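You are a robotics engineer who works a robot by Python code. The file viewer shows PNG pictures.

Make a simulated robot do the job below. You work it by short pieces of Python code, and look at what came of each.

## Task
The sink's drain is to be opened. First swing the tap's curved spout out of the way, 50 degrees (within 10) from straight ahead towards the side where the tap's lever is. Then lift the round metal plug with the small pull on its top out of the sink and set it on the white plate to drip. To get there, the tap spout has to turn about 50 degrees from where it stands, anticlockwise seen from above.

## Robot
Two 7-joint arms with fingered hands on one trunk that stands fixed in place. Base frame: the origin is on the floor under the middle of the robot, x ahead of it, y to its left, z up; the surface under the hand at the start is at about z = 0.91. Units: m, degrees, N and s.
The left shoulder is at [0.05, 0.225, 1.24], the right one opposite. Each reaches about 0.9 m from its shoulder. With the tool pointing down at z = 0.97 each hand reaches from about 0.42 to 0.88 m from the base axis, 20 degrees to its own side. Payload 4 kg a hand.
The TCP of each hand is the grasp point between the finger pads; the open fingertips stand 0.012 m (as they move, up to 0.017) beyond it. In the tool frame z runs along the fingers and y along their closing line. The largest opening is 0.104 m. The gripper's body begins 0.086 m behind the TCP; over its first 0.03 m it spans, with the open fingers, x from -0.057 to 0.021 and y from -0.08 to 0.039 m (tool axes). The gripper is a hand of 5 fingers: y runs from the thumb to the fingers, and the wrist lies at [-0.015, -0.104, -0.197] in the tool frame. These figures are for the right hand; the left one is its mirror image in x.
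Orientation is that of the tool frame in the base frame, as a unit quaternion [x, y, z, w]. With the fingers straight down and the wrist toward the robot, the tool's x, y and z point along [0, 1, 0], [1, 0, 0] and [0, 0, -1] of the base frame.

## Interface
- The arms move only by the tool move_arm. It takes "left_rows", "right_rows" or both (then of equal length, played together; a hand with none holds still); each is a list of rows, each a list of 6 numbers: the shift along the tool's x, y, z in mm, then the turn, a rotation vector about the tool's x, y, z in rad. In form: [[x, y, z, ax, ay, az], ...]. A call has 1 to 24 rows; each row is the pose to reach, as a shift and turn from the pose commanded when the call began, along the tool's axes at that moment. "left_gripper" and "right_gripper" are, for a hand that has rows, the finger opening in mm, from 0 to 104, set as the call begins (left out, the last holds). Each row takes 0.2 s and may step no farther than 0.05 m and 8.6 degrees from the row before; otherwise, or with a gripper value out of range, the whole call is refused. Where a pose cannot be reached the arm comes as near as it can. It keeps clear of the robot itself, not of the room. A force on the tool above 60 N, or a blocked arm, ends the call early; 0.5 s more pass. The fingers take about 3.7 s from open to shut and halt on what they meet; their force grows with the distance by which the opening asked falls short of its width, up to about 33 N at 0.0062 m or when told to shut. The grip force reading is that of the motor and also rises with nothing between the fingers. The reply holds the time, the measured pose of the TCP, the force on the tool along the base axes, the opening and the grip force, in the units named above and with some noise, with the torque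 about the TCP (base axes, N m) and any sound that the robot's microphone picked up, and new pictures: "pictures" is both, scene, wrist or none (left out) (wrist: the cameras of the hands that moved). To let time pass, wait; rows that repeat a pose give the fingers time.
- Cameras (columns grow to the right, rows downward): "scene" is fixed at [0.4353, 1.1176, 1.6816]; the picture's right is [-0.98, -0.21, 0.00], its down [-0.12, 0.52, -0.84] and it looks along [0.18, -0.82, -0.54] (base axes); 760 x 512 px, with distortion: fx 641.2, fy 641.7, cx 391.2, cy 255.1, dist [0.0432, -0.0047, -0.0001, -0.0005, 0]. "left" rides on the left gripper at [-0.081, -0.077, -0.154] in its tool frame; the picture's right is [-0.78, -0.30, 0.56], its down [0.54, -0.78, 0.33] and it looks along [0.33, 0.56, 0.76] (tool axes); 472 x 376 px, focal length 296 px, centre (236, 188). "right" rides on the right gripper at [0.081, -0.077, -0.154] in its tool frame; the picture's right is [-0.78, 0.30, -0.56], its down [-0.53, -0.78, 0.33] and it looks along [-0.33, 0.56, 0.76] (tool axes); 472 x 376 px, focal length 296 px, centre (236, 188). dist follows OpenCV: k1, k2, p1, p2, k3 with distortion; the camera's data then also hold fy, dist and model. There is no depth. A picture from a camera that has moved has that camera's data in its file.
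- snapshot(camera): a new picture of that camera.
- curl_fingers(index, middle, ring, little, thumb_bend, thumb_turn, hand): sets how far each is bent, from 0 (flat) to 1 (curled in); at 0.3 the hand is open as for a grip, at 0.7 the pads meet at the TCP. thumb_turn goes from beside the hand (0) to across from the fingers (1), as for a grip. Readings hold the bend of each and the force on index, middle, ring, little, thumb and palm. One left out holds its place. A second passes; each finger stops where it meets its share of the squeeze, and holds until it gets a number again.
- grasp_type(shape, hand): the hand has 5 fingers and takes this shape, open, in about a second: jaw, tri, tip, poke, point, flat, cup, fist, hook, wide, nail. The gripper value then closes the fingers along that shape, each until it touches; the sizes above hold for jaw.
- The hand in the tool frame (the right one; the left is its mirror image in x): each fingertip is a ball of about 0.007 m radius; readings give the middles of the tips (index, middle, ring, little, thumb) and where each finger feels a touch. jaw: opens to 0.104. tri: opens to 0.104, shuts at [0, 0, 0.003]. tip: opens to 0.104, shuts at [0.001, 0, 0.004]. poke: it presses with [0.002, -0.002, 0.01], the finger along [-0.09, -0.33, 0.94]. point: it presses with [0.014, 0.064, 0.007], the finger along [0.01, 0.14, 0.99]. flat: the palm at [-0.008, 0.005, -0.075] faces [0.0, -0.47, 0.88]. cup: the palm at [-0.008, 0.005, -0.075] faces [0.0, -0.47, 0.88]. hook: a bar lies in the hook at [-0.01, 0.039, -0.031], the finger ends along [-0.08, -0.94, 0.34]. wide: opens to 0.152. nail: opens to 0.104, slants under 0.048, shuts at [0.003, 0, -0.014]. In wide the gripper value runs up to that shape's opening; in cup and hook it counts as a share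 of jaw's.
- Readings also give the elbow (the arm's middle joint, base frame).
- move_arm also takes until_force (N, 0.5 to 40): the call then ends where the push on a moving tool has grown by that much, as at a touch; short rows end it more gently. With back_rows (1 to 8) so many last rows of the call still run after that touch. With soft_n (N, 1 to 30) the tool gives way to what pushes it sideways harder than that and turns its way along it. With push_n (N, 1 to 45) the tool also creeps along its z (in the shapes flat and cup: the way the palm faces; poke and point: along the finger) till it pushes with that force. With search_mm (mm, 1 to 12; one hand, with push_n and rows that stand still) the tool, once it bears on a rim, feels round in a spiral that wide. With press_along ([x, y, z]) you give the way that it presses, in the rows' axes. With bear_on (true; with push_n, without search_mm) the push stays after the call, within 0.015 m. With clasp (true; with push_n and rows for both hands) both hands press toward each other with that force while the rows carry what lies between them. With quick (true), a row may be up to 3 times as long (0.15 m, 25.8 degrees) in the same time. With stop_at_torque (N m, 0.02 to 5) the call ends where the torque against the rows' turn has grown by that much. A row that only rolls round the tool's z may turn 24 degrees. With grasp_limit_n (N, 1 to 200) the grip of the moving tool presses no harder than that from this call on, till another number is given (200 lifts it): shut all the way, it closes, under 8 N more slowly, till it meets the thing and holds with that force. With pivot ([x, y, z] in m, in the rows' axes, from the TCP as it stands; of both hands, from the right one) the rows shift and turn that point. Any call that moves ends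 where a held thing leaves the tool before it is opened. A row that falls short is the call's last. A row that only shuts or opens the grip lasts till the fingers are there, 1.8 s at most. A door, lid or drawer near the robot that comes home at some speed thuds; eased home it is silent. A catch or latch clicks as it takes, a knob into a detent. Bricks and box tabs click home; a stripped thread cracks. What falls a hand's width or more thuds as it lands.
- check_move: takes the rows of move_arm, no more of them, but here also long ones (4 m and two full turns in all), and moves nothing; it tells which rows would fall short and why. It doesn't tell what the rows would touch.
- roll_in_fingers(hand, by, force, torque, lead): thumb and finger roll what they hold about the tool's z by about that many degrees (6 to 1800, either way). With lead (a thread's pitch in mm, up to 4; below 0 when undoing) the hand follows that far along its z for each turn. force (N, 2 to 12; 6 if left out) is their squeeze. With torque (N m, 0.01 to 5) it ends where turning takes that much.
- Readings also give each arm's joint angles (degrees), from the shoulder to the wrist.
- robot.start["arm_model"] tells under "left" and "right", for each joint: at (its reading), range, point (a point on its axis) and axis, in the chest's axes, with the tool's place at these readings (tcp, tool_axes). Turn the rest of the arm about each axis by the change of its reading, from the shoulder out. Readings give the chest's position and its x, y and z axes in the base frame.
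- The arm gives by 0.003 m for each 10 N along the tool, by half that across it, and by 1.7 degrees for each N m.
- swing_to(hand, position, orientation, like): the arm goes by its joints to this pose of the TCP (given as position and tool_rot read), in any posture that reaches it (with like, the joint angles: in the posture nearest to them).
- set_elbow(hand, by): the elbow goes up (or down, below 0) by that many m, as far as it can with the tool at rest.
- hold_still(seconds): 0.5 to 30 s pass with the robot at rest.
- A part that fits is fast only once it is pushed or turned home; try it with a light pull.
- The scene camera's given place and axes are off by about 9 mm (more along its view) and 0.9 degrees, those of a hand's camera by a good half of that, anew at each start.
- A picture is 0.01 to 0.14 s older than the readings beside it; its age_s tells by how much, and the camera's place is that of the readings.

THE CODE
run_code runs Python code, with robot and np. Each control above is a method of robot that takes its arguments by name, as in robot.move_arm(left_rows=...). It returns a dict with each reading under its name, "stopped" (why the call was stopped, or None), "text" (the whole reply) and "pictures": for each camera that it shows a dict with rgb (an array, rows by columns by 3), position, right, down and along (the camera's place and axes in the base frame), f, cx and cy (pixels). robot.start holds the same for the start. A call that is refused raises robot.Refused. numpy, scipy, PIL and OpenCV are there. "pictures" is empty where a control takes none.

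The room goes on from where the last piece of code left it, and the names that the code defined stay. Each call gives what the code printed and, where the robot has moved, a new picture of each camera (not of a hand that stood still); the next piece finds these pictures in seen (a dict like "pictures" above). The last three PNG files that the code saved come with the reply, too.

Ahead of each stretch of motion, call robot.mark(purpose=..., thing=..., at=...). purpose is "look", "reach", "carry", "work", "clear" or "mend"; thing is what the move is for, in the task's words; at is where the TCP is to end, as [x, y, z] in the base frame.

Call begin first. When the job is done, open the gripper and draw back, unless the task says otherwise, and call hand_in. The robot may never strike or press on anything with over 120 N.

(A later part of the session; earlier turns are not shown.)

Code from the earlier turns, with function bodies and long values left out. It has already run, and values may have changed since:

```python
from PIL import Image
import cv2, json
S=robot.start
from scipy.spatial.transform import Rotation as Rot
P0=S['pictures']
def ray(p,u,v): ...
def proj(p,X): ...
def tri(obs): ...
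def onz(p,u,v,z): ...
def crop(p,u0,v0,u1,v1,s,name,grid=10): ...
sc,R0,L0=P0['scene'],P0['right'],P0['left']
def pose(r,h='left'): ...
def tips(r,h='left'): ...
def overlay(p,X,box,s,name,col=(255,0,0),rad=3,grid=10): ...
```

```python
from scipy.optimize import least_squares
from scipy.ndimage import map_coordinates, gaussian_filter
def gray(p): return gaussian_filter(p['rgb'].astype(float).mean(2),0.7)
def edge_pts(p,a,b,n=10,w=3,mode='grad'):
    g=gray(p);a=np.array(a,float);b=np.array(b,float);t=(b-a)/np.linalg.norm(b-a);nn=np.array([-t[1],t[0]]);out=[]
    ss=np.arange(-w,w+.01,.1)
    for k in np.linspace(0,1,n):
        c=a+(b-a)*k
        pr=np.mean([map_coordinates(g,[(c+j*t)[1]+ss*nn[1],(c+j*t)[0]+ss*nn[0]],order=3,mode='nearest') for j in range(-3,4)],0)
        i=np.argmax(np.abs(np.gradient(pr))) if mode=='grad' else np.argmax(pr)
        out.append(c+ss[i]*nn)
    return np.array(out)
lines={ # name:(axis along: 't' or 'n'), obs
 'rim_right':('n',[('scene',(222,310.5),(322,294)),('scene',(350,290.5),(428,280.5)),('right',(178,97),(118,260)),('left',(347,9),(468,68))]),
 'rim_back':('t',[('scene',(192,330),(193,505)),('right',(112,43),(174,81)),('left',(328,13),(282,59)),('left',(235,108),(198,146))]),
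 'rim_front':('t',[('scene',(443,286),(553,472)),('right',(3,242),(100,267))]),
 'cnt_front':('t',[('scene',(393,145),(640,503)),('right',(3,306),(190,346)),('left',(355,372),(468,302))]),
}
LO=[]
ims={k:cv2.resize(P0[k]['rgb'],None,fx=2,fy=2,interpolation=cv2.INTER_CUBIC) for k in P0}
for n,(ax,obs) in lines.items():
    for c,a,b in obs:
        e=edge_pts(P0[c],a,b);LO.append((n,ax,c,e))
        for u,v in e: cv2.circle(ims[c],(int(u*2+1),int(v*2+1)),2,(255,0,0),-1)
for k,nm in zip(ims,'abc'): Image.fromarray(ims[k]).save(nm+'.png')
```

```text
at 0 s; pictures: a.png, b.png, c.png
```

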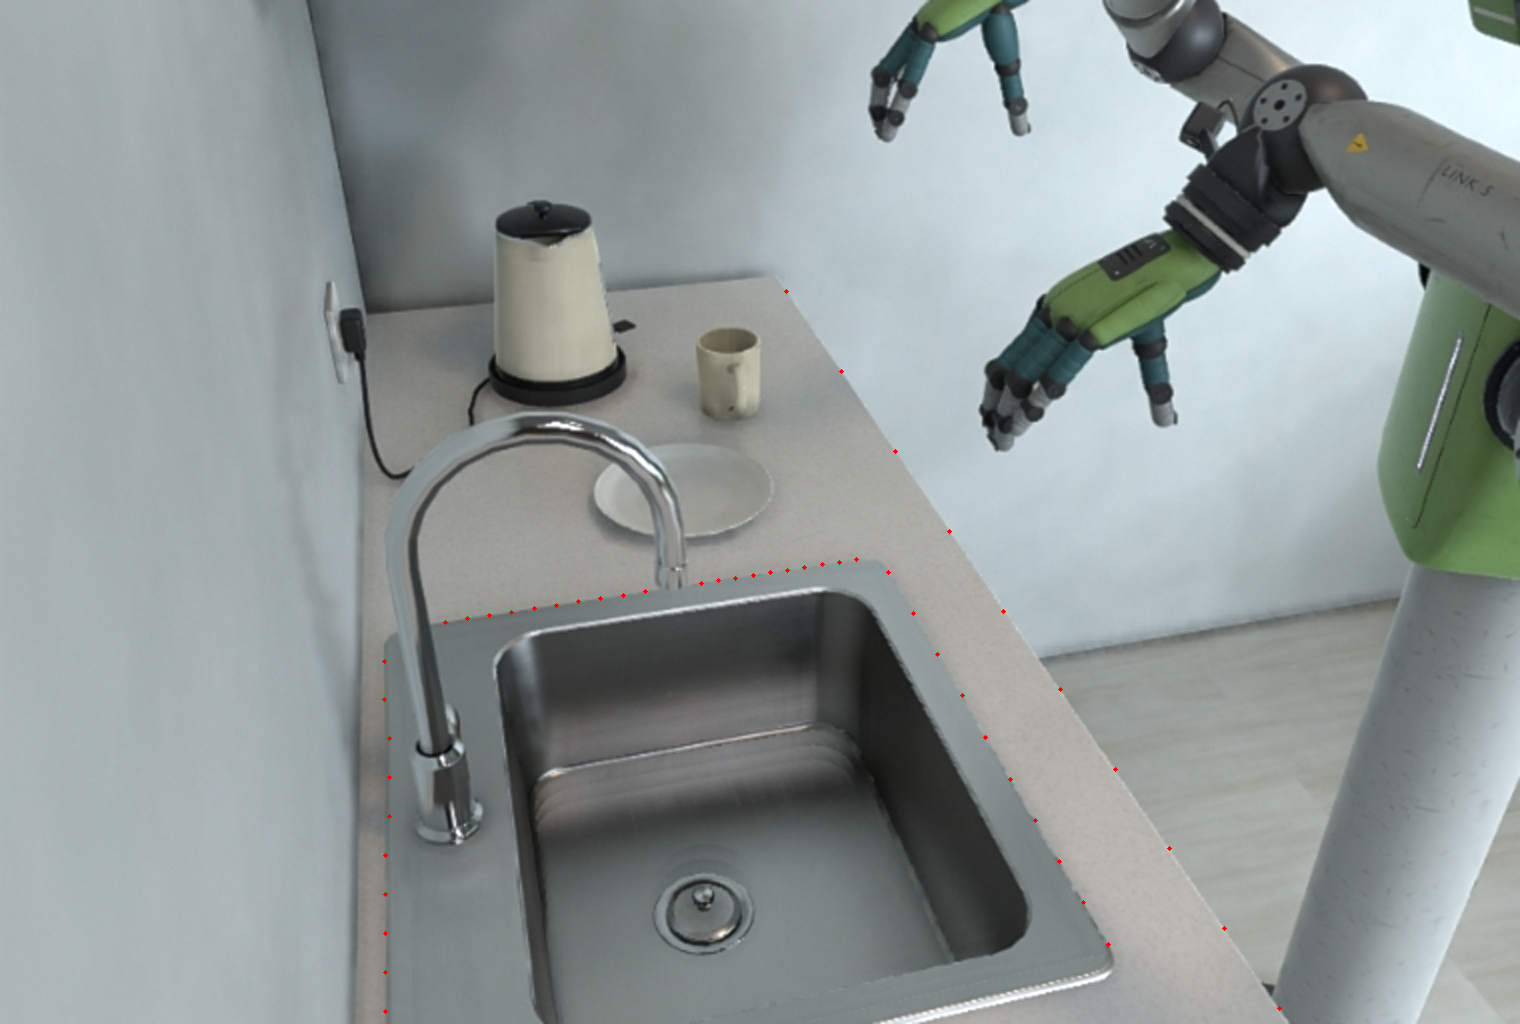

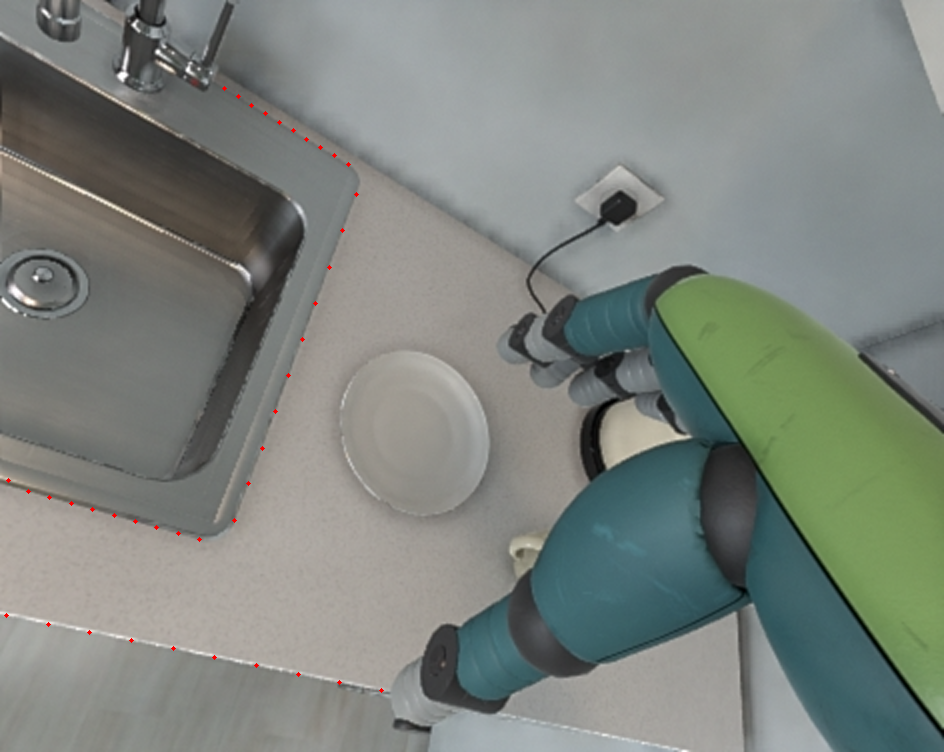

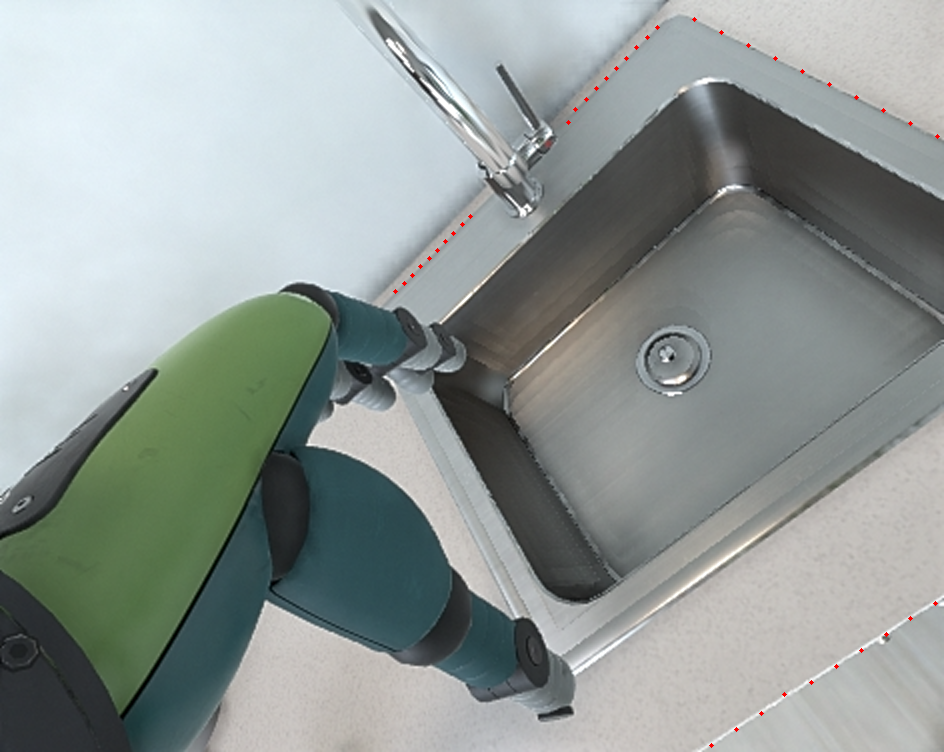

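```python
def corr(p,c):
    # c: shift (cam axes, m), rotvec (cam axes)
    M=np.stack([p['right'],p['down'],p['along']],1);U,_,Vt=np.linalg.svd(M);M=U@Vt
    q=dict(p);q['position']=np.array(p['position'])+M@c[:3];M2=M@Rot.from_rotvec(c[3:]).as_matrix()
    q['right'],q['down'],q['along']=M2.T;return q
nomR=np.array([[0.006,0.059,0.003],[-0.011,0.059,0.004],[-0.028,0.06,0],[-0.043,0.057,-0.019],[0,-0.0595,0.002]]);nomL=nomR*[-1,1,1]
pl,Rl=pose(S);pr,Rr=pose(S,'right');TL=pl+nomL@Rl.T;TR=pr+nomR@Rr.T
VIEWS={'scene':('scene',sc),'right':('right',R0),'left':('left',L0)}
KN=[('scene',TL[4],581.5,207.3,1),('scene',TL[2],501.5,219.7,1),('scene',TL[3],508,212.5,1),('scene',TR[4],509.3,62.7,1),('scene',TR[0],443.3,66,1),
    ('left',TL[0],224.5,177,1.5),('left',TL[1],208,187.7,1.5),('left',TL[2],189,196,1.5),('left',TL[4],274,344,3),
    ('right',TR[0],257,172.5,1.5),('right',TR[1],273.5,184.5,1.5),('right',TR[2],293,193.5,1.5),('right',TR[3],326,198.5,1.5),('right',TR[4],208,345,3)]
PT=[('knob','scene',351.2,447.0,.6),('knob','right',21.3,136.6,.6),('knob','left',333,176.5,.6),
    ('ring','scene',351.4,456.4,.5),('ring','right',21,141.4,.6),('ring','left',336.3,179.3,.5),
    ('base','scene',224,408.5,1),('base','right',69.5,34.5,1.2),('base','left',261.5,98,1.2),
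    ('collar','scene',216.5,372,1),('collar','right',74.5,7,1),
    ('red','right',96.5,40,.6),('red','left',273.5,71.3,.6),
    ('aer','scene',335,280,1.5),('aer','right',29,4.5,1.5),('aer','left',252,80.5,1.5),
    ('plate','scene',341.4,244,.8),('plate','right',207,215.5,1.5)]
par={'c_scene':np.zeros(6),'c_left':np.zeros(6),'c_right':np.zeros(6),'th':np.array([np.radians(27.5)]),'zc':np.array([.91]),
 'rim_right':np.array([-.26]),'rim_back':np.array([1.02]),'rim_front':np.array([.52]),'cnt_front':np.array([.42]),
 'drain':np.array([.678,.363]),'zk':np.array([.772,.747]),'tap':np.array([.857,.456]),'zcol':np.array([1.]),'red':np.array([.88,.4,.95]),'aer':np.array([.69,.37,1.13]),'plate':np.array([.808,-.049,.93])}
def pack(d): return np.concatenate(list(d.values()))
def unpack(x,d):
    o={};i=0
    for k,v in d.items(): o[k]=x[i:i+len(v)];i+=len(v)
    return o
def points(q):
    o={'knob':np.r_[q['drain'],q['zk'][0]],'ring':np.r_[q['drain'],q['zk'][1]],'base':np.r_[q['tap'],q['zc'][0]+.007],'collar':np.r_[q['tap'],q['zcol']]}
    for k,v in q.items():
        if len(v)==3: o[k]=v
    return o
def res(x):
    q=unpack(x,par);C={k:corr(p,q['c_'+c]) for k,(c,p) in VIEWS.items()};r=[]
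    r+=list(q['c_scene']/np.r_[.005,.005,.008,[np.radians(.55)]*3])
    for c in('left','right'): r+=list(q['c_'+c]/np.r_[.003,.003,.004,[np.radians(.33)]*3])
    r.append((q['zc'][0]-.91)/.006)
    for v,X,a,b,s in KN: r+=list((proj(C[v],X)[0]-[a,b])/s)
    PP=points(q)
    for n,v,a,b,s in PT: r+=list((proj(C[v],PP[n])[0]-[a,b])/s)
    th=q['th'][0];nv=np.array([np.cos(th),np.sin(th),0]);tv=np.array([-np.sin(th),np.cos(th),0])
    for n,ax,v,e in LO:
        z=q['zc'][0]+(.002 if n.startswith('rim') else 0)
        for a,b in e: r.append((onz(C[v],a,b,z)@(tv if ax=='n' else nv)-q[n][0])/.004)
    return np.array(r)
def solve():
    global Q
    f=least_squares(res,pack(par),loss='soft_l1',x_scale=.01);Q=unpack(f.x,par)
    sd=unpack(np.sqrt(np.diag(np.linalg.inv(f.jac.T@f.jac))),par)
    print('cost',f.cost,len(f.fun))
    for k in Q: print(k,Q[k],'+-',sd[k])
    print('theta',np.degrees(Q['th']))
    return f
f=solve()
d=Q['aer'][:2]-Q['tap'];print(np.linalg.norm(d),np.degrees(np.arctan2(-d[1],-d[0])))
d=Q['drain']-Q['tap'];print(np.linalg.norm(d),np.degrees(np.arctan2(-d[1],-d[0])))
C={k:corr(p,Q['c_'+c]) for k,(c,p) in VIEWS.items()}
th=Q['th'][0];nv=np.array([np.cos(th),np.sin(th),0]);tv=np.array([-np.sin(th),np.cos(th),0]);tap=np.r_[Q['tap'],0]
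for u,v in [(216.5,372),(207,320),(200,270),(207,244),(227,226),(250,216),(275,213),(300,217.5),(320,231),(332,250),(335,270),(335,281),(335,291)]:
    o,d=ray(C['scene'],u,v);X=o+d*((tap-o)@tv)/(d@tv);print(u,v,round(-(X-tap)@nv,4),round(X[2],4))
print('lever tip',tri([(C['right'],114.5,1),(C['left'],249,32)]))
```

```text
cost 11.783690785194057 213
c_scene [-0.0024  0.002  -0.0098 -0.0014 -0.0077 -0.0111] +- [0.0033 0.0027 0.0052 0.0029 0.0032 0.0028]
c_left [-0.0014 -0.0033 -0.005  -0.0006  0.0018  0.0009] +- [0.0011 0.0013 0.0018 0.0038 0.0038 0.0032]
c_right [-0.005  -0.0007  0.002   0.0014 -0.0002 -0.0048] +- [0.0011 0.0011 0.0018 0.0036 0.0035 0.0036]
th [0.492] +- [0.0034]
zc [0.9088] +- [0.0027]
rim_right [-0.2694] +- [0.0035]
rim_back [1.0295] +- [0.0033]
rim_front [0.5202] +- [0.0018]
cnt_front [0.4292] +- [0.0018]
drain [0.6825 0.3661] +- [0.0023 0.0023]
zk [0.7619 0.7373] +- [0.0037 0.0039]
tap [0.8635 0.4634] +- [0.0029 0.0024]
zcol [0.9938] +- [0.0028]
red [0.875  0.4043 0.9631] +- [0.006  0.0039 0.0062]
aer [0.6948 0.3717 1.1313] +- [0.0022 0.0022 0.0024]
plate [ 0.8191 -0.0465  0.9275] +- [0.0038 0.0057 0.005 ]
theta [28.1881]
0.19199042257851986 28.52965048298511
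0.20549592932082286 28.26913756100603
216.5 372 -0.0006 0.994
207 320 -0.0004 1.0959
200 270 0.0028 1.1835
207 244 0.018 1.2236
227 226 0.0477 1.2477
250 216 0.0795 1.2587
275 213 0.1132 1.2588
300 217.5 0.1466 1.247
320 231 0.1733 1.2213
332 250 0.189 1.1869
335 270 0.192 1.1513
335 281 0.1911 1.1315
335 291 0.1903 1.1131
lever tip (array([0.8921, 0.4037, 1.0656]), [0.0005, 0.0005])
at 0 s; pictures: none, as the robot has not moved
```

```python
from scipy.spatial.transform import Slerp
AM=S['arm_model']['left'];CH=np.array([0,0,1.24])
q0=np.array(AM['at']);PTS=np.array(AM['point']);AX=np.array(AM['axis']);AX/=np.linalg.norm(AX,axis=1)[:,None];RNG=np.array(AM['range'])
def fk(q):
    R=np.eye(3);t=np.zeros(3);J=[]
    for i in range(7):
        J.append(R@PTS[i]+t+CH)
        Ri=Rot.from_rotvec(AX[i]*np.radians(q[i]-q0[i])).as_matrix()
        t=t+R@(PTS[i]-Ri@PTS[i]);R=R@Ri
    return R@np.array(AM['tcp'])+t+CH,R@np.array(AM['tool_axes']).T,np.array(J)
for e in (2,10,20,30,40,50):
    q=q0.copy();q[3]=e;J=fk(q)[2];print(e,np.linalg.norm(J[5]-J[1]))
def ik(p,R,qs):
    def r(q):
        a,B,_=fk(q);return np.r_[(a-p)*1000,Rot.from_matrix(B@R.T).as_rotvec()*300,(q-qs)*.02]
    f=least_squares(r,np.clip(qs,RNG[:,0]+2.01,RNG[:,1]-2.01),bounds=(RNG[:,0]+2,RNG[:,1]-2));return f.x,np.linalg.norm(f.fun[:6])
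Z=np.array([0,0,1.])
def Rz(d): return Rot.from_euler('z',d,degrees=True).as_matrix()
def down(head,alpha=0,beta=0):
    B=np.array([[0,1,0],[1,0,0],[0,0,-1.]]).T
    return Rz(head)@Rot.from_euler('y',-alpha,degrees=True).as_matrix()@Rot.from_euler('x',beta,degrees=True).as_matrix()@B
def spout_pt(phi,lam,dr=0):
    n=Rz(phi)@nv;l=np.radians(lam)
    return tap-n*(0.096+(0.096+dr)*np.sin(l))+Z*(1.164+(0.096+dr)*np.cos(l))
def spout_pose(phi,lam,dr=0): return spout_pt(phi,lam,dr),down(np.degrees(th)-90+phi,0,lam)
def rows_from(base,poses):
    p,R=base;return [list(map(float,np.r_[R.T@(a-p)*1000,Rot.from_matrix(R.T@B).as_rotvec()])) for a,B in poses]
cur=(np.array(AM['tcp'])+CH,Rl)
W=np.array([.015,-.104,-.197]);SH=np.array([.05,.225,1.24])
for lam in (40,50,60):
    q=q0.copy()
    ps=[spout_pose(0,lam,.07),spout_pose(0,lam,-.005),spout_pose(25,lam,-.005),spout_pose(50,lam,-.005),spout_pose(55,lam,-.005),spout_pose(50,lam,.06)]
    for p,R in ps:
        q,e=ik(p,R,q);print(lam,p,q.round(),round(e,1),fk(q)[2][3],round(np.linalg.norm(p+R@W-SH),3))
    print(ps[1][1])
    print(robot.check_move(left_rows=rows_from(cur,ps))['text'])
for al in (8,12,16,20):
    ps=[(np.array([.6825,.366,.9]),down(0,al)),(np.array([.6825,.366,.762]),down(0,al)),(np.array([.6825,.33,1.0]),down(0,al)),(np.array([.808,-.042,1.0]),down(-15,al)),(np.array([.808,-.042,.945]),down(-15,al))]
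    print(al,[round(np.linalg.norm(p+R@W-SH),3) for p,R in ps],robot.check_move(left_rows=rows_from(cur,ps))['text'])
```

```text
2 0.680598062677196
10 0.6809047961634003
20 0.6766286539882178
30 0.6672075216542851
40 0.6527132967269291
50 0.6332566149937772
40 [0.6849 0.3676 1.2912] [-49. 126.  62.  77. 113. -49. -57.] 0.0 [0.2245 0.4958 1.3783] 0.558
40 [0.7273 0.3904 1.2337] [-59. 129.  64.  68. 116. -45. -65.] 0.0 [0.2538 0.4871 1.3526] 0.585
40 [0.7709 0.3397 1.2337] [-57. 145.  54.  65.  91. -43. -16.] 0.0 [0.3039 0.4125 1.3926] 0.595
40 [0.8319 0.3122 1.2337] [-64. 145.  67.  67.  64. -57.  14.] 82.3 [0.3206 0.4106 1.3633] 0.674
40 [0.8452 0.31   1.2337] [-64. 145.  67.  68.  62. -58.  18.] 102.5 [0.3207 0.4107 1.3632] 0.696
40 [0.8233 0.2713 1.2835] [-64. 145.  75.  70.  62. -63.  13.] 96.0 [0.3199 0.4099 1.366 ] 0.681
[[ 0.6752  0.4724  0.5666]
 [ 0.3619 -0.8814  0.3036]
 [ 0.6428  0.     -0.766 ]]
left hand would fall short: row 4, 5, 6 (row 4: joint 1, 2 at its end (1 is at the shoulder); short by 0.05 m and 19.0 degrees; another posture of the arm reaches the last pose)
left fingertips at the last pose, as now bent (base frame): [[0.88, 0.256, 1.277], [0.883, 0.269, 1.288], [0.886, 0.279, 1.302], [0.883, 0.279, 1.326], [0.766, 0.284, 1.282]]
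50 [0.6668 0.358  1.2707] [-41. 122.  51.  92.  99. -36. -46.] 0.0 [0.1904 0.5138 1.3806] 0.5
50 [0.7175 0.3851 1.2225] [-53. 125.  54.  82. 105. -30. -57.] 0.0 [0.2263 0.5037 1.3591] 0.541
50 [0.7642 0.3307 1.2225] [-56. 144.  52.  76.  69. -42.   0.] 0.0 [0.2982 0.4204 1.3921] 0.562
50 [0.8296 0.3012 1.2225] [-64. 145.  65.  73.  54. -59.  18.] 89.9 [0.3208 0.4109 1.3626] 0.661
50 [0.8439 0.2988 1.2225] [-64. 145.  65.  73.  53. -61.  21.] 112.5 [0.3208 0.4109 1.3625] 0.687
50 [0.8194 0.2525 1.2643] [-64. 145.  72.  77.  53. -65.  17.] 105.3 [0.3202 0.4101 1.365 ] 0.665
[[ 0.5666  0.4724  0.6752]
 [ 0.3036 -0.8814  0.3619]
 [ 0.766   0.     -0.6428]]
left hand would fall short: row 4, 5, 6 (row 4: joint 1, 2 at its end (1 is at the shoulder); short by 0.05 m and 18.0 degrees; another posture of the arm reaches the last pose)
left fingertips at the last pose, as now bent (base frame): [[0.876, 0.239, 1.258], [0.879, 0.25, 1.27], [0.882, 0.257, 1.286], [0.878, 0.253, 1.31], [0.762, 0.266, 1.263]]
60 [0.6522 0.3501 1.247 ] [-22. 136.  14. 105.  53.  -8.   9.] 0.0 [0.1637 0.4644 1.4694] 0.448
60 [0.7094 0.3808 1.2095] [-35. 136.  18.  92.  52.  -2.   7.] 0.0 [0.2145 0.4625 1.4386] 0.503
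60 [0.7588 0.3234 1.2095] [-54. 145.  46.  83.  50. -43.  17.] 0.0 [0.2982 0.414  1.4   ] 0.535
60 [0.8277 0.2923 1.2095] [-64. 145.  62.  78.  45. -61.  21.] 100.2 [0.3209 0.4113 1.3616] 0.652
60 [0.8428 0.2898 1.2095] [-64. 145.  62.  78.  45. -63.  23.] 124.5 [0.3209 0.4113 1.3616] 0.68
60 [0.8162 0.2372 1.242 ] [-64. 145.  68.  83.  44. -67.  20.] 117.7 [0.3205 0.4105 1.3637] 0.653
[[ 0.4407  0.4724  0.7633]
 [ 0.2362 -0.8814  0.4091]
 [ 0.866   0.     -0.5   ]]
left hand would fall short: row 4, 5, 6 (row 4: joint 1, 2 at its end (1 is at the shoulder); short by 0.054 m and 18.0 degrees; another posture of the arm reaches the last pose)
left fingertips at the last pose, as now bent (base frame): [[0.873, 0.224, 1.235], [0.876, 0.233, 1.25], [0.878, 0.238, 1.266], [0.873, 0.23, 1.289], [0.759, 0.251, 1.241]]
8 [np.float64(0.549), np.float64(0.604), np.float64(0.52), np.float64(0.675), np.float64(0.682)] left hand would fall short: row 1, 2, 3, 4, 5 (row 1: joint 1, 2 at its end (1 is at the shoulder); short by 0.014 m and 0.0 degrees; another posture of the arm reaches the last pose)
left fingertips at the last pose, as now bent (base frame): [[0.862, -0.063, 0.95], [0.868, -0.047, 0.95], [0.872, -0.031, 0.954], [0.871, -0.015, 0.972], [0.752, -0.027, 0.935]]
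12 [np.float64(0.541), np.float64(0.599), np.float64(0.509), np.float64(0.664), np.float64(0.672)] left hand would fall short: row 1, 2, 3, 4, 5 (row 1: joint 1, 2 at its end (1 is at the shoulder); short by 0.013 m and 1.0 degrees; another posture of the arm reaches the last pose)
left fingertips at the last pose, as now bent (base frame): [[0.862, -0.063, 0.954], [0.867, -0.047, 0.954], [0.872, -0.031, 0.958], [0.869, -0.014, 0.976], [0.752, -0.028, 0.931]]
16 [np.float64(0.534), np.float64(0.595), np.float64(0.499), np.float64(0.654), np.float64(0.662)] left hand would fall short: row 1, 2, 3, 4, 5 (row 1: joint 1, 2 at its end (1 is at the shoulder); short by 0.015 m and 1.0 degrees; another posture of the arm reaches the last pose)
left fingertips at the last pose, as now bent (base frame): [[0.861, -0.063, 0.958], [0.866, -0.047, 0.958], [0.871, -0.03, 0.962], [0.867, -0.014, 0.979], [0.754, -0.028, 0.927]]
20 [np.float64(0.528), np.float64(0.592), np.float64(0.491), np.float64(0.644), np.float64(0.654)] left hand would fall short: row 1, 2, 3, 4, 5 (row 1: joint 1, 2 at its end (1 is at the shoulder); short by 0.017 m and 1.0 degrees; another posture of the arm reaches the last pose)
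left fingertips at the last pose, as now bent (base frame): [[0.86, -0.063, 0.962], [0.865, -0.047, 0.962], [0.869, -0.03, 0.966], [0.864, -0.013, 0.983], [0.755, -0.028, 0.923]]
at 0 s; pictures: scene
```

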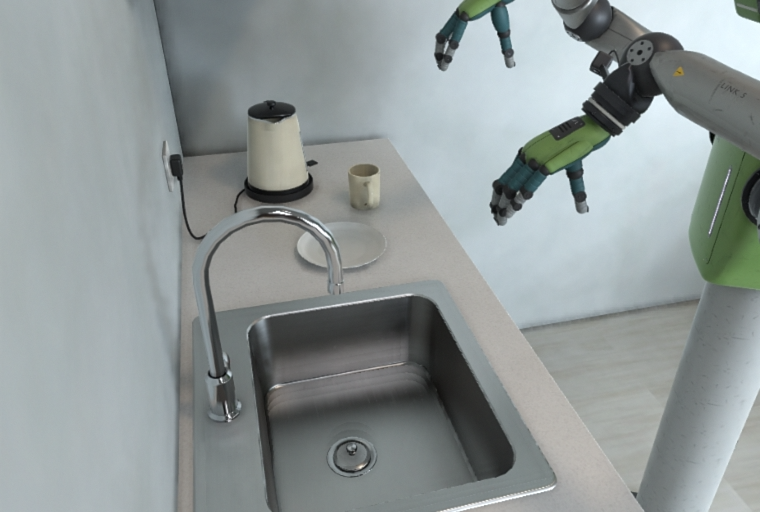

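```python
def side(head,pitch=0):
    # handshake: z along heading, y to the left, pitched down
    B=np.array([[0,0,-1.],[0,1,0],[1,0,0]]).T
    return Rz(head)@Rot.from_euler('y',pitch,degrees=True).as_matrix()@B
rng=np.random.default_rng(0)
def sols(p,R,n=30):
    out=[]
    for i in range(n):
        qs=np.array([rng.uniform(-20,120),rng.uniform(0,80),rng.uniform(-80,40),rng.uniform(30,120),rng.uniform(-150,150),rng.uniform(-90,90),rng.uniform(-150,150)])
        q,e=ik(p,R,qs)
        if e<1 and q[1]<85: out.append(q)
    return out
def jpath(qa,qb,n=21):
    F=[fk(qa+(qb-qa)*s) for s in np.linspace(0,1,n)]
    P=np.array([f[0] for f in F]);L=np.linalg.norm(np.diff(P,axis=0),axis=1).sum()
    A=sum(Rot.from_matrix(F[i][1].T@F[i+1][1]).magnitude() for i in range(n-1))
    d=P[-1]-P[0];t=np.clip((P-P[0])@d/(d@d),0,1);dev=np.linalg.norm(P-P[0]-t[:,None]*d,axis=1).max()
    return L,np.degrees(A),dev,P
thd=np.degrees(th)
out0=spout_pt(0,90)-Z*.015
cands={'A-15':(out0-side(-15)[:,2]*.09,side(-15)),'A0':(out0-side(0)[:,2]*.09,side(0)),'B50':spout_pose(0,50,.09),'B65':spout_pose(0,65,.09),'plug':(np.array([.6825,.366,.762]),down(10,13)),'plate':(np.array([.808,-.042,.945]),down(-15,13))}
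SOL={}
for k,(p,R) in cands.items():
    SOL[k]=sorted(sols(p,R,24),key=lambda q:jpath(q0,q)[0]);print(k,p)
    for q in SOL[k][:7]:
        L,A,dev,P=jpath(q0,q);print('  ',q.round(),'L %.2f rot %.0f dev %.3f'%(L,A,dev),'elbow',fk(q)[2][3].round(2),'zmin',P[:,2].min().round(2))
```

```text
A-15 [0.6074 0.396  1.149 ]
   [ 11.  21.   9. 120. -10. -48. 116.] L 0.33 rot 103 dev 0.090 elbow [0.13 0.35 0.93] zmin 1.15
   [ 11.  22.   9. 120. -11. -48. 117.] L 0.33 rot 103 dev 0.090 elbow [0.13 0.36 0.93] zmin 1.15
   [ 14.  11.  16. 120.  -6. -47. 100.] L 0.33 rot 103 dev 0.093 elbow [0.15 0.29 0.91] zmin 1.15
   [ 10.  35.   1. 120. -15. -52. 135.] L 0.34 rot 105 dev 0.092 elbow [0.12 0.43 0.96] zmin 1.15
   [ 10.  39.  -1. 120. -16. -52. 139.] L 0.34 rot 105 dev 0.093 elbow [0.12 0.44 0.97] zmin 1.15
   [ 16.   3.  21. 120.  -2. -46.  88.] L 0.34 rot 104 dev 0.098 elbow [0.17 0.25 0.91] zmin 1.15
   [ 20.  -6.  27. 120.   2. -46.  75.] L 0.35 rot 105 dev 0.108 elbow [0.19 0.2  0.92] zmin 1.15
A0 [0.6043 0.3727 1.149 ]
   [ 16.   4.   5. 120. -39. -55. 118.] L 0.40 rot 110 dev 0.130 elbow [0.16 0.25 0.91] zmin 1.14
   [ 17.  -5.  11. 120. -38. -49. 108.] L 0.41 rot 110 dev 0.133 elbow [0.17 0.2  0.91] zmin 1.14
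   [ 16.  18.  -3. 120. -38. -64. 131.] L 0.41 rot 111 dev 0.131 elbow [0.16 0.33 0.92] zmin 1.14
   [ 18.  -9.  14. 120. -37. -46. 103.] L 0.41 rot 111 dev 0.136 elbow [0.18 0.17 0.92] zmin 1.14
   [ 22.  42. -23. 120. -32. -79. 154.] L 0.42 rot 117 dev 0.143 elbow [0.17 0.45 1.  ] zmin 1.13
   [ 22. -21.  23. 120. -32. -38.  87.] L 0.43 rot 113 dev 0.148 elbow [0.19 0.11 0.94] zmin 1.15
   [ 22. -21.  23. 120. -32. -38.  87.] L 0.43 rot 113 dev 0.148 elbow [0.19 0.11 0.94] zmin 1.15
B50 [0.6533 0.3507 1.2836]
   [ 94.  62. -64.  95.  77. -62. -45.] L 0.39 rot 97 dev 0.131 elbow [0.23 0.52 1.26] zmin 1.23
   [ 91.  61. -61.  95.  76. -64. -45.] L 0.40 rot 97 dev 0.132 elbow [0.23 0.52 1.25] zmin 1.23
   [ 80.  56. -43.  95.  70. -72. -48.] L 0.41 rot 96 dev 0.138 elbow [0.26 0.51 1.22] zmin 1.24
   [ 76.  54. -37.  95.  67. -75. -49.] L 0.41 rot 95 dev 0.141 elbow [0.26 0.5  1.2 ] zmin 1.24
   [ 71.  49. -27.  95.  62. -80. -52.] L 0.42 rot 95 dev 0.148 elbow [0.28 0.48 1.18] zmin 1.24
   [ 71.  48. -27.  95.  62. -81. -52.] L 0.42 rot 95 dev 0.148 elbow [0.28 0.48 1.18] zmin 1.24
   [ 70.  47. -25.  95.  61. -82. -53.] L 0.43 rot 95 dev 0.150 elbow [0.29 0.48 1.17] zmin 1.24
B65 [0.6303 0.3384 1.2426]
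   [ 64.  64. -40. 113.  53. -57. -41.] L 0.35 rot 101 dev 0.120 elbow [0.21 0.53 1.18] zmin 1.22
   [ 60.  62. -35. 113.  53. -60. -43.] L 0.35 rot 101 dev 0.120 elbow [0.21 0.53 1.17] zmin 1.22
   [ 70.  67. -48. 113.  54. -54. -38.] L 0.35 rot 102 dev 0.121 elbow [0.2  0.54 1.2 ] zmin 1.22
   [ 73.  68. -52. 113.  54. -53. -37.] L 0.35 rot 102 dev 0.121 elbow [0.2  0.54 1.21] zmin 1.22
   [ 57.  59. -29. 113.  52. -62. -45.] L 0.35 rot 101 dev 0.121 elbow [0.22 0.52 1.15] zmin 1.22
   [ 78.  69. -58. 113.  55. -51. -35.] L 0.35 rot 102 dev 0.122 elbow [0.19 0.55 1.22] zmin 1.21
   [ 82.  70. -63. 113.  55. -50. -34.] L 0.36 rot 102 dev 0.122 elbow [0.19 0.55 1.23] zmin 1.21
plug [0.6825 0.366  0.762 ]
   [ 58.  45. -90.  67.  16. -30.  82.] L 0.77 rot 83 dev 0.212 elbow [0.27 0.46 1.1 ] zmin 0.76
   [ 45.  43. -67.  67.  17. -33.  64.] L 0.78 rot 73 dev 0.223 elbow [0.25 0.45 1.06] zmin 0.76
   [ 43.  42. -63.  67.  17. -34.  61.] L 0.79 rot 71 dev 0.225 elbow [0.24 0.45 1.05] zmin 0.76
   [ 40.  41. -57.  67.  17. -34.  56.] L 0.79 rot 69 dev 0.228 elbow [0.24 0.44 1.04] zmin 0.76
   [ 33.  36. -40.  67.  16. -37.  43.] L 0.80 rot 64 dev 0.235 elbow [0.22 0.42 1.  ] zmin 0.76
   [ 32.  35. -38.  67.  16. -37.  41.] L 0.81 rot 63 dev 0.236 elbow [0.22 0.42 1.  ] zmin 0.76
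   [ 31.  34. -35.  67.  15. -37.  38.] L 0.81 rot 63 dev 0.238 elbow [0.22 0.41 0.99] zmin 0.76
plate [ 0.808 -0.042  0.945]
   [  82.   -5. -105.   29.   70.  -31.   37.] L 1.01 rot 136 dev 0.284 elbow [0.39 0.17 1.19] zmin 0.84
   [ 71.  -7. -61.  29.  35. -40.  25.] L 1.09 rot 117 dev 0.340 elbow [0.38 0.17 1.14] zmin 0.89
   [ 69.  -8. -51.  29.  27. -42.  22.] L 1.12 rot 115 dev 0.353 elbow [0.38 0.16 1.13] zmin 0.89
   [ 67. -11. -37.  29.  17. -43.  17.] L 1.17 rot 115 dev 0.374 elbow [0.37 0.15 1.12] zmin 0.9
   [ 66. -11. -35.  29.  15. -43.  16.] L 1.18 rot 115 dev 0.378 elbow [0.37 0.15 1.12] zmin 0.9
   [ 66. -12. -29.  29.  11. -44.  14.] L 1.21 rot 115 dev 0.387 elbow [0.37 0.14 1.12] zmin 0.9
   [ 64. -18.  -7.  29.  -5. -44.   5.] L 1.32 rot 123 dev 0.424 elbow [0.36 0.12 1.11] zmin 0.9
at 0 s; pictures: none, as the robot has not moved
```

```python
drain=np.r_[Q['drain'],0]
for u,v in [(255,400),(330,306),(465,375),(490,478),(557,486)]:
    X=onz(C['scene'],u,v,.911)-drain;print((u,v),round(X@nv,3),round(X@tv,3))
def tube(phi):
    n=Rz(phi)@nv
    return np.array([tap+Z*z for z in np.linspace(.91,1.164,20)]+[spout_pt(phi,l) for l in np.linspace(-90,90,31)]+[tap-n*.192+Z*z for z in np.linspace(1.164,1.111,6)])
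HB=np.array([[x,y,z] for x in(-.024,.017,.058) for y in(-.068,-.052,.052,.074) for z in(.011,-.03,-.07)]+[[-.081,-.077,-.154],[0,0,-.08]])
def handpts(p,R): return p+HB@R.T
def dmin(A,B): return np.linalg.norm(A[:,None]-B[None],axis=2).min()
def gripA(phi,back=0,h0=-30):
    R=side(h0+phi);c=tap-Rz(phi)@nv*.192+Z*1.152
    return c+R[:,2]*(0.002-back),R
pA,RA=gripA(0,.075)
for seed in ([10,35,1,120,-5,-40,130],[12,25,8,118,0,-35,115],[15,50,-10,118,0,-35,150]):
    qA,e=ik(pA,RA,np.array(seed,float));L,A,dev,P=jpath(q0,qA)
    print(qA.round(),e,L,A,dev,fk(qA)[2][3],[round(dmin(handpts(*fk(q0+(qA-q0)*s)[:2]),tube(0)),3) for s in np.linspace(0,1,11)])
    q=qA
    for ph in (0,25,50):
        q,e=ik(*gripA(ph),q);print('   ',q.round(),round(e,2),fk(q)[2][3],fk(q)[2][3]@nv)
print(P[::2])
```

```text
(255, 400) 0.155 -0.01
(330, 306) -0.01 -0.23
(465, 375) -0.201 0.024
(490, 478) -0.16 0.234
(557, 486) -0.247 0.27
[ 10.  47.   2. 111.   8. -33. 130.] 0.004000314134067887 0.33882793983067205 99.58394242894958 0.08655360473214009 [0.1098 0.483  1.0103] [np.float64(0.224), np.float64(0.188), np.float64(0.163), np.float64(0.151), np.float64(0.148), np.float64(0.147), np.float64(0.145), np.float64(0.127), np.float64(0.109), np.float64(0.092), np.float64(0.081)]
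    [ 24.  39.  -8. 101.   3. -34. 126.] 0.0 [0.1797 0.4435 0.9984] 0.3678491173693543
    [ 37.  15. -17.  91. -41. -58. 142.] 0.01 [0.268  0.3106 0.9791] 0.38291326931542935
    [ 61.  -1. -27.  44. -64. -77. 168.] 0.02 [0.3655 0.2115 1.0877] 0.4220576178553901
[ 11.  39.   8. 111.  15. -35. 114.] 0.004260858812590607 0.33195538511418504 98.14620039802094 0.0824545634294584 [0.1198 0.447  0.9778] [np.float64(0.224), np.float64(0.191), np.float64(0.167), np.float64(0.153), np.float64(0.147), np.float64(0.146), np.float64(0.142), np.float64(0.134), np.float64(0.114), np.float64(0.095), np.float64(0.081)]
    [ 23.  31.  -1. 101.   9. -35. 112.] 0.0 [0.187  0.4068 0.9734] 0.35697950740005663
    [ 35.   8.  -9.  91. -45. -53. 135.] 0.01 [0.2653 0.2701 0.967 ] 0.3614056838135054
    [ 60.  -3. -20.  44. -70. -74. 167.] 0.02 [0.3624 0.1989 1.0831] 0.41340787478329893
[ 10.  57.  -6. 111.  -2. -32. 148.] 0.0014086780359826331 0.35135544849605155 102.38310082599864 0.09507200669928237 [0.104  0.5169 1.0535] [np.float64(0.224), np.float64(0.185), np.float64(0.161), np.float64(0.152), np.float64(0.153), np.float64(0.153), np.float64(0.139), np.float64(0.122), np.float64(0.105), np.float64(0.089), np.float64(0.081)]
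    [ 27.  47. -17. 101.  -3. -34. 142.] 0.0 [0.1752 0.4782 1.0323] 0.3802881176101771
    [ 40.  22. -26.  91. -37. -63. 149.] 0.01 [0.2724 0.3494 0.9992] 0.40512650977695264
    [ 63.   2. -35.  44. -56. -79. 170.] 0.02 [0.3691 0.2249 1.0947] 0.43153954796280136
[[0.4122 0.3199 1.2653]
 [0.4513 0.3491 1.2673]
 [0.4856 0.3797 1.2671]
 [0.5149 0.4093 1.2637]
 [0.5397 0.4354 1.2562]
 [0.5607 0.4555 1.2447]
 [0.5787 0.4676 1.2295]
 [0.5944 0.4699 1.2116]
 [0.6084 0.4612 1.1918]
 [0.6207 0.4411 1.1716]
 [0.6311 0.4092 1.152 ]]
at 0 s; pictures: none, as the robot has not moved
```

```python
def gripB(phi,lam,psi,back=0,deep=0.004):
    c,R=spout_pose(phi,lam);R=R@Rot.from_euler('x',-psi,degrees=True).as_matrix()
    return c+R[:,2]*(deep-back)-R[:,0]*.003,R
for lam,psi in ((30,20),(40,12),(45,10)):
  for seed in ([110,60,-80,80,80,-60,-30],[90,55,-55,80,70,-70,-35]):
    pB,RB=gripB(0,lam,psi,.075)
    qB,e=ik(pB,RB,np.array(seed,float));L,A,dev,P=jpath(q0,qB)
    print(lam,psi,pB,qB.round(),'L %.2f A %.0f dev %.2f'%(L,A,dev),fk(qB)[2][3],[float(round(dmin(handpts(*fk(q0+(qB-q0)*s)[:2]),tube(0)),3)) for s in np.linspace(0,1,11)])
    q=qB
    for ph,b in ((0,0),(25,0),(50,0),(50,.06)):
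        q,e=ik(*gripB(ph,lam,psi,b),q);print('   ',q.round(),round(e,2),fk(q)[2][3],fk(q)[2][5])
    for p,R in ((np.array([.66,.36,1.1]),down(-15,13)),(np.array([.6825,.366,.762]),down(-15,13)),(np.array([.68,.33,1.0]),down(-15,13)),(np.array([.808,-.042,.945]),down(-15,13))):
        q,e=ik(p,R,q);print('   >',q.round(),round(e,2),fk(q)[2][3],fk(q)[2][5])
print(P[::2])
```

```text
30 20 [0.6934 0.3998 1.3034] [ 98.  53. -62.  55. 114. -72. -74.] L 0.47 A 104 dev 0.15 [0.273  0.4927 1.2792] [0.224, 0.216, 0.214, 0.211, 0.199, 0.176, 0.143, 0.103, 0.061, 0.046, 0.08]
    [ 92.  48. -62.  48. 115. -68. -82.] 0.0 [0.2983 0.4718 1.2592] [0.6038 0.5105 1.3794]
    [ 93.  46. -70.  63.  85. -50. -38.] 0.01 [0.3064 0.4631 1.2622] [0.6082 0.3964 1.3794]
    [ 98.  31. -78.  51.  55. -52.  -1.] 0.01 [0.3573 0.3874 1.2854] [0.6605 0.2948 1.3794]
    [102.  32. -77.  57.  54. -59.   2.] 0.0 [0.351  0.3914 1.3079] [0.6346 0.2714 1.4282]
   > [ 84.  65. -77.  90.  77. -48.  13.] 0.01 [0.2176 0.5326 1.2271] [0.5227 0.4123 1.2686]
   > [ 53.  46. -80.  58.  85. -12. -10.] 0.03 [0.2578 0.4629 1.0879] [0.5452 0.4182 0.9306]
   > [ 70.  59. -74.  87.  66. -40.  18.] 0.01 [0.2394 0.5135 1.1786] [0.5427 0.3823 1.1686]
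   > [ 76.  -5. -82.  29.  51. -37.  32.] 0.03 [0.3879 0.1748 1.1612] [0.6707 0.0103 1.1137]
30 20 [0.6934 0.3998 1.3034] [ 88.  48. -39.  55.  98. -80. -72.] L 0.50 A 99 dev 0.17 [0.2952 0.4755 1.2477] [0.224, 0.216, 0.219, 0.221, 0.214, 0.196, 0.165, 0.125, 0.082, 0.056, 0.08]
    [ 84.  43. -40.  48.  97. -76. -80.] 0.0 [0.3142 0.4553 1.2299] [0.6038 0.5105 1.3794]
    [ 82.  40. -45.  63.  70. -60. -41.] 0.01 [0.3247 0.4415 1.2155] [0.6082 0.3964 1.3794]
    [ 88.  27. -53.  51.  40. -59.  -9.] 0.01 [0.3693 0.3697 1.2418] [0.6605 0.2948 1.3794]
    [ 92.  27. -53.  57.  40. -67.  -6.] 0.0 [0.3678 0.3716 1.2607] [0.6346 0.2714 1.4282]
   > [ 62.  59. -46.  90.  68. -60.   9.] 0.01 [0.2277 0.5171 1.1625] [0.5227 0.4123 1.2686]
   > [ 40.  42. -51.  58.  72. -23. -17.] 0.02 [0.234  0.4454 1.0388] [0.5452 0.4182 0.9306]
   > [ 53.  53. -46.  87.  59. -51.  11.] 0.01 [0.2363 0.4949 1.1161] [0.5427 0.3823 1.1686]
   > [ 71.  -7. -61.  29.  35. -40.  26.] 0.03 [0.3808 0.1671 1.1392] [0.6707 0.0103 1.1136]
40 12 [0.6762 0.3797 1.2888] [100.  61. -71.  76. 105. -60. -65.] L 0.41 A 102 dev 0.13 [0.2345 0.5207 1.2775] [0.224, 0.215, 0.21, 0.202, 0.187, 0.164, 0.133, 0.093, 0.054, 0.05, 0.08]
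    [ 93.  56. -71.  67. 107. -55. -74.] 0.0 [0.2622 0.5034 1.2593] [0.5705 0.4679 1.3733]
    [ 96.  46. -76.  72.  68. -51. -26.] 0.01 [0.3053 0.4632 1.271 ] [0.5961 0.3437 1.3733]
    [100.  25. -84.  49.  48. -59.   1.] 0.01 [0.3708 0.3548 1.2963] [0.6718 0.2419 1.3733]
    [104.  24. -83.  52.  48. -66.   2.] 0.0 [0.3689 0.3471 1.3194] [0.6518 0.2075 1.4183]
   > [ 86.  65. -79.  90.  78. -48.  14.] 0.01 [0.2173 0.533  1.2309] [0.5227 0.4123 1.2686]
   > [ 54.  46. -82.  58.  86. -12.  -9.] 0.03 [0.2594 0.4632 1.0906] [0.5452 0.4182 0.9306]
   > [ 72.  59. -75.  87.  66. -40.  19.] 0.01 [0.2398 0.514  1.1818] [0.5427 0.3823 1.1686]
   > [ 77.  -5. -83.  29.  52. -36.  32.] 0.03 [0.3882 0.175  1.1625] [0.6707 0.0103 1.1137]
40 12 [0.6762 0.3797 1.2888] [ 84.  56. -45.  76.  92. -70. -64.] L 0.43 A 98 dev 0.14 [0.2599 0.5058 1.233 ] [0.224, 0.215, 0.211, 0.207, 0.195, 0.175, 0.147, 0.112, 0.072, 0.056, 0.08]
    [ 80.  51. -46.  67.  92. -65. -72.] 0.0 [0.281  0.4876 1.215 ] [0.5705 0.4679 1.3733]
    [ 83.  41. -52.  72.  56. -61. -32.] 0.01 [0.3225 0.4444 1.2174] [0.5961 0.3437 1.3733]
    [ 91.  22. -61.  49.  32. -65.  -7.] 0.01 [0.38   0.3424 1.2546] [0.6718 0.2419 1.3733]
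    [ 94.  21. -61.  52.  32. -72.  -5.] 0.0 [0.3816 0.3332 1.2752] [0.6518 0.2075 1.4183]
   > [ 64.  60. -49.  90.  69. -59.   9.] 0.01 [0.2262 0.5197 1.1693] [0.5227 0.4123 1.2686]
   > [ 41.  42. -54.  58.  74. -22. -16.] 0.02 [0.2361 0.4483 1.0439] [0.5452 0.4182 0.9306]
   > [ 54.  54. -49.  87.  60. -50.  12.] 0.01 [0.2364 0.4979 1.1229] [0.5427 0.3823 1.1686]
   > [ 72.  -6. -63.  29.  37. -40.  26.] 0.03 [0.3816 0.1683 1.1413] [0.6707 0.0103 1.1136]
45 10 [0.6678 0.3725 1.2792] [100.  64. -75.  85. 100. -54. -61.] L 0.39 A 102 dev 0.12 [0.217  0.5312 1.2752] [0.224, 0.215, 0.208, 0.199, 0.184, 0.161, 0.13, 0.092, 0.055, 0.053, 0.08]
    [ 94.  59. -75.  74. 102. -49. -71.] 0.0 [0.2468 0.5145 1.2589] [0.5548 0.4527 1.362 ]
    [ 95.  46. -78.  76.  60. -52. -21.] 0.01 [0.3044 0.4646 1.2685] [0.5882 0.3233 1.362 ]
    [ 99.  23. -84.  49.  43. -62.   2.] 0.01 [0.3752 0.345  1.2923] [0.6732 0.2201 1.362 ]
    [103.  21. -84.  52.  43. -68.   3.] 0.0 [0.375  0.3335 1.3143] [0.6545 0.1813 1.4038]
   > [ 84.  65. -78.  90.  77. -48.  13.] 0.01 [0.2175 0.5327 1.2279] [0.5227 0.4123 1.2686]
   > [ 53.  46. -80.  58.  85. -12. -10.] 0.03 [0.2582 0.463  1.0885] [0.5452 0.4182 0.9306]
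   > [ 71.  59. -74.  87.  66. -40.  19.] 0.01 [0.2395 0.5136 1.1793] [0.5427 0.3823 1.1686]
   > [ 76.  -5. -82.  29.  51. -37.  32.] 0.03 [0.388  0.1749 1.1615] [0.6707 0.0103 1.1137]
45 10 [0.6678 0.3725 1.2792] [ 82.  59. -48.  85.  89. -64. -61.] L 0.40 A 99 dev 0.13 [0.2413 0.5185 1.2277] [0.224, 0.215, 0.209, 0.202, 0.189, 0.169, 0.142, 0.108, 0.071, 0.058, 0.08]
    [ 79.  54. -49.  74.  89. -59. -70.] 0.0 [0.2649 0.5004 1.2104] [0.5548 0.4527 1.362 ]
    [ 82.  42. -54.  76.  50. -62. -29.] 0.01 [0.3203 0.4465 1.2126] [0.5882 0.3233 1.362 ]
    [ 90.  21. -62.  49.  28. -67.  -6.] 0.01 [0.3832 0.3335 1.2511] [0.6732 0.2201 1.362 ]
    [ 94.  19. -62.  52.  28. -74.  -5.] 0.0 [0.3859 0.3207 1.2708] [0.6545 0.1813 1.4038]
   > [ 63.  59. -47.  90.  68. -60.   9.] 0.01 [0.2271 0.5181 1.1651] [0.5227 0.4123 1.2686]
   > [ 40.  42. -52.  58.  73. -23. -16.] 0.02 [0.2348 0.4466 1.0408] [0.5452 0.4182 0.9306]
   > [ 53.  53. -47.  87.  60. -51.  11.] 0.01 [0.2363 0.4961 1.1188] [0.5427 0.3823 1.1686]
   > [ 72.  -7. -62.  29.  36. -40.  26.] 0.03 [0.3811 0.1676 1.14  ] [0.6707 0.0103 1.1136]
[[0.4122 0.3199 1.2653]
 [0.4199 0.3633 1.2765]
 [0.4283 0.4022 1.2792]
 [0.4402 0.4338 1.2745]
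 [0.4579 0.4562 1.2648]
 [0.4826 0.4678 1.2534]
 [0.5141 0.468  1.244 ]
 [0.5508 0.4571 1.2398]
 [0.5905 0.4363 1.2434]
 [0.6304 0.4073 1.2563]
 [0.6678 0.3725 1.2792]]
at 0 s; pictures: none, as the robot has not moved
```

```python
def show(r,h='left'):
    print('stopped',r['stopped'],'t',r['time_s'])
    for k in ('position','tool_rot','ft_force','torque','grip_width','gripper_force','finger forces','fingertips','joint angles','elbow'): print(' ',k,r[h+'_'+k])
    ex=[l for l in r['text'].split('\n') if not l.startswith(('left_','right_','chest','time_s'))]
    print(' ',ex)
pB,RB=gripB(0,40,12,.095,.002)
qB,e=ik(pB,RB,np.array([108,62,-82,78,108,-58,-62.]))
print(qB,e,jpath(q0,qB)[:3],min(dmin(handpts(*fk(q0+(qB-q0)*s)[:2]),tube(0)) for s in np.linspace(0,1,41)))
robot.mark(purpose='reach',thing="tap's curved spout",at=gripB(0,40,12,0,.002)[0].tolist())
r=robot.swing_to(hand='left',position=pB.tolist(),orientation=Rot.from_matrix(RB).as_quat().tolist(),like=qB.tolist())
show(r);cmd=(pB,RB);print(pB)
```

```text
[108.2583  62.4715 -81.1086  78.3722 109.1005 -58.2389 -64.0909] 0.00040675089928520375 (np.float64(0.3957659465224393), np.float64(103.8060880587019), np.float64(0.12167419500062457)) 0.05942218058998336
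stopped None t 4.6
  position [0.6628, 0.377, 1.3052]
  tool_rot [0.915, 0.194, 0.352, 0.011]
  ft_force [0.3, -0.4, -0.1]
  torque [-0.01, -0.02, -0.02]
  grip_width 0.1037
  gripper_force 0.1
  finger forces [0.0, 0.0, 0.1, 0.0, 0.0, 0.0]
  fingertips [[-0.0054, 0.0575, 0.0033], [0.0116, 0.0585, 0.0041], [0.028, 0.0599, -0.0009], [0.0428, 0.0569, -0.0192], [0.001, -0.0597, 0.0021]]
  joint angles [112.4, 62.5, -87.1, 78.2, 111.8, -56.6, -64.7]
  elbow [0.2172, 0.526, 1.3083]
  []
[0.6618 0.3772 1.3053]
at 5 s; pictures: scene, left
```

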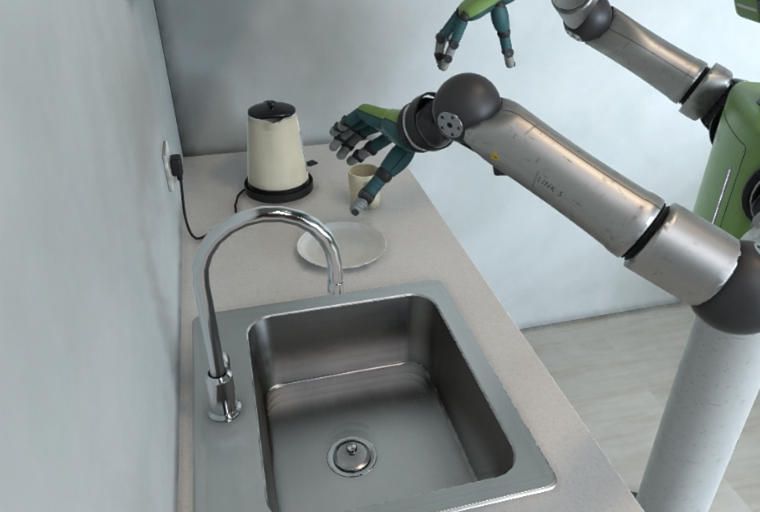

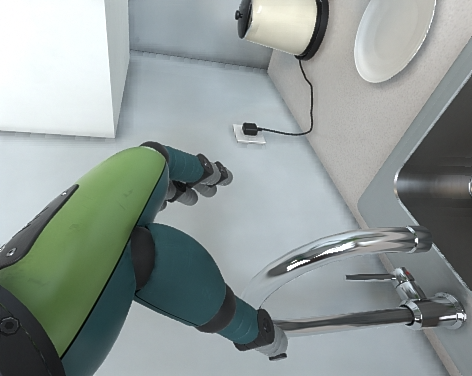

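```python
P1=dict(seen);r1=r
L1=corr(P1['left'],Q['c_left'])
overlay(L1,np.vstack([tube(0),Q['red'],[0.8921,0.4037,1.0656],Q['plate']]),(220,0,472,376),4,'a.png',rad=2)
overlay(corr(P1['scene'],Q['c_scene']),np.vstack([tube(0),tips(r)]),(180,90,420,430),4,'b.png',rad=2)
```

```text
at 5 s; pictures: a.png, b.png
```

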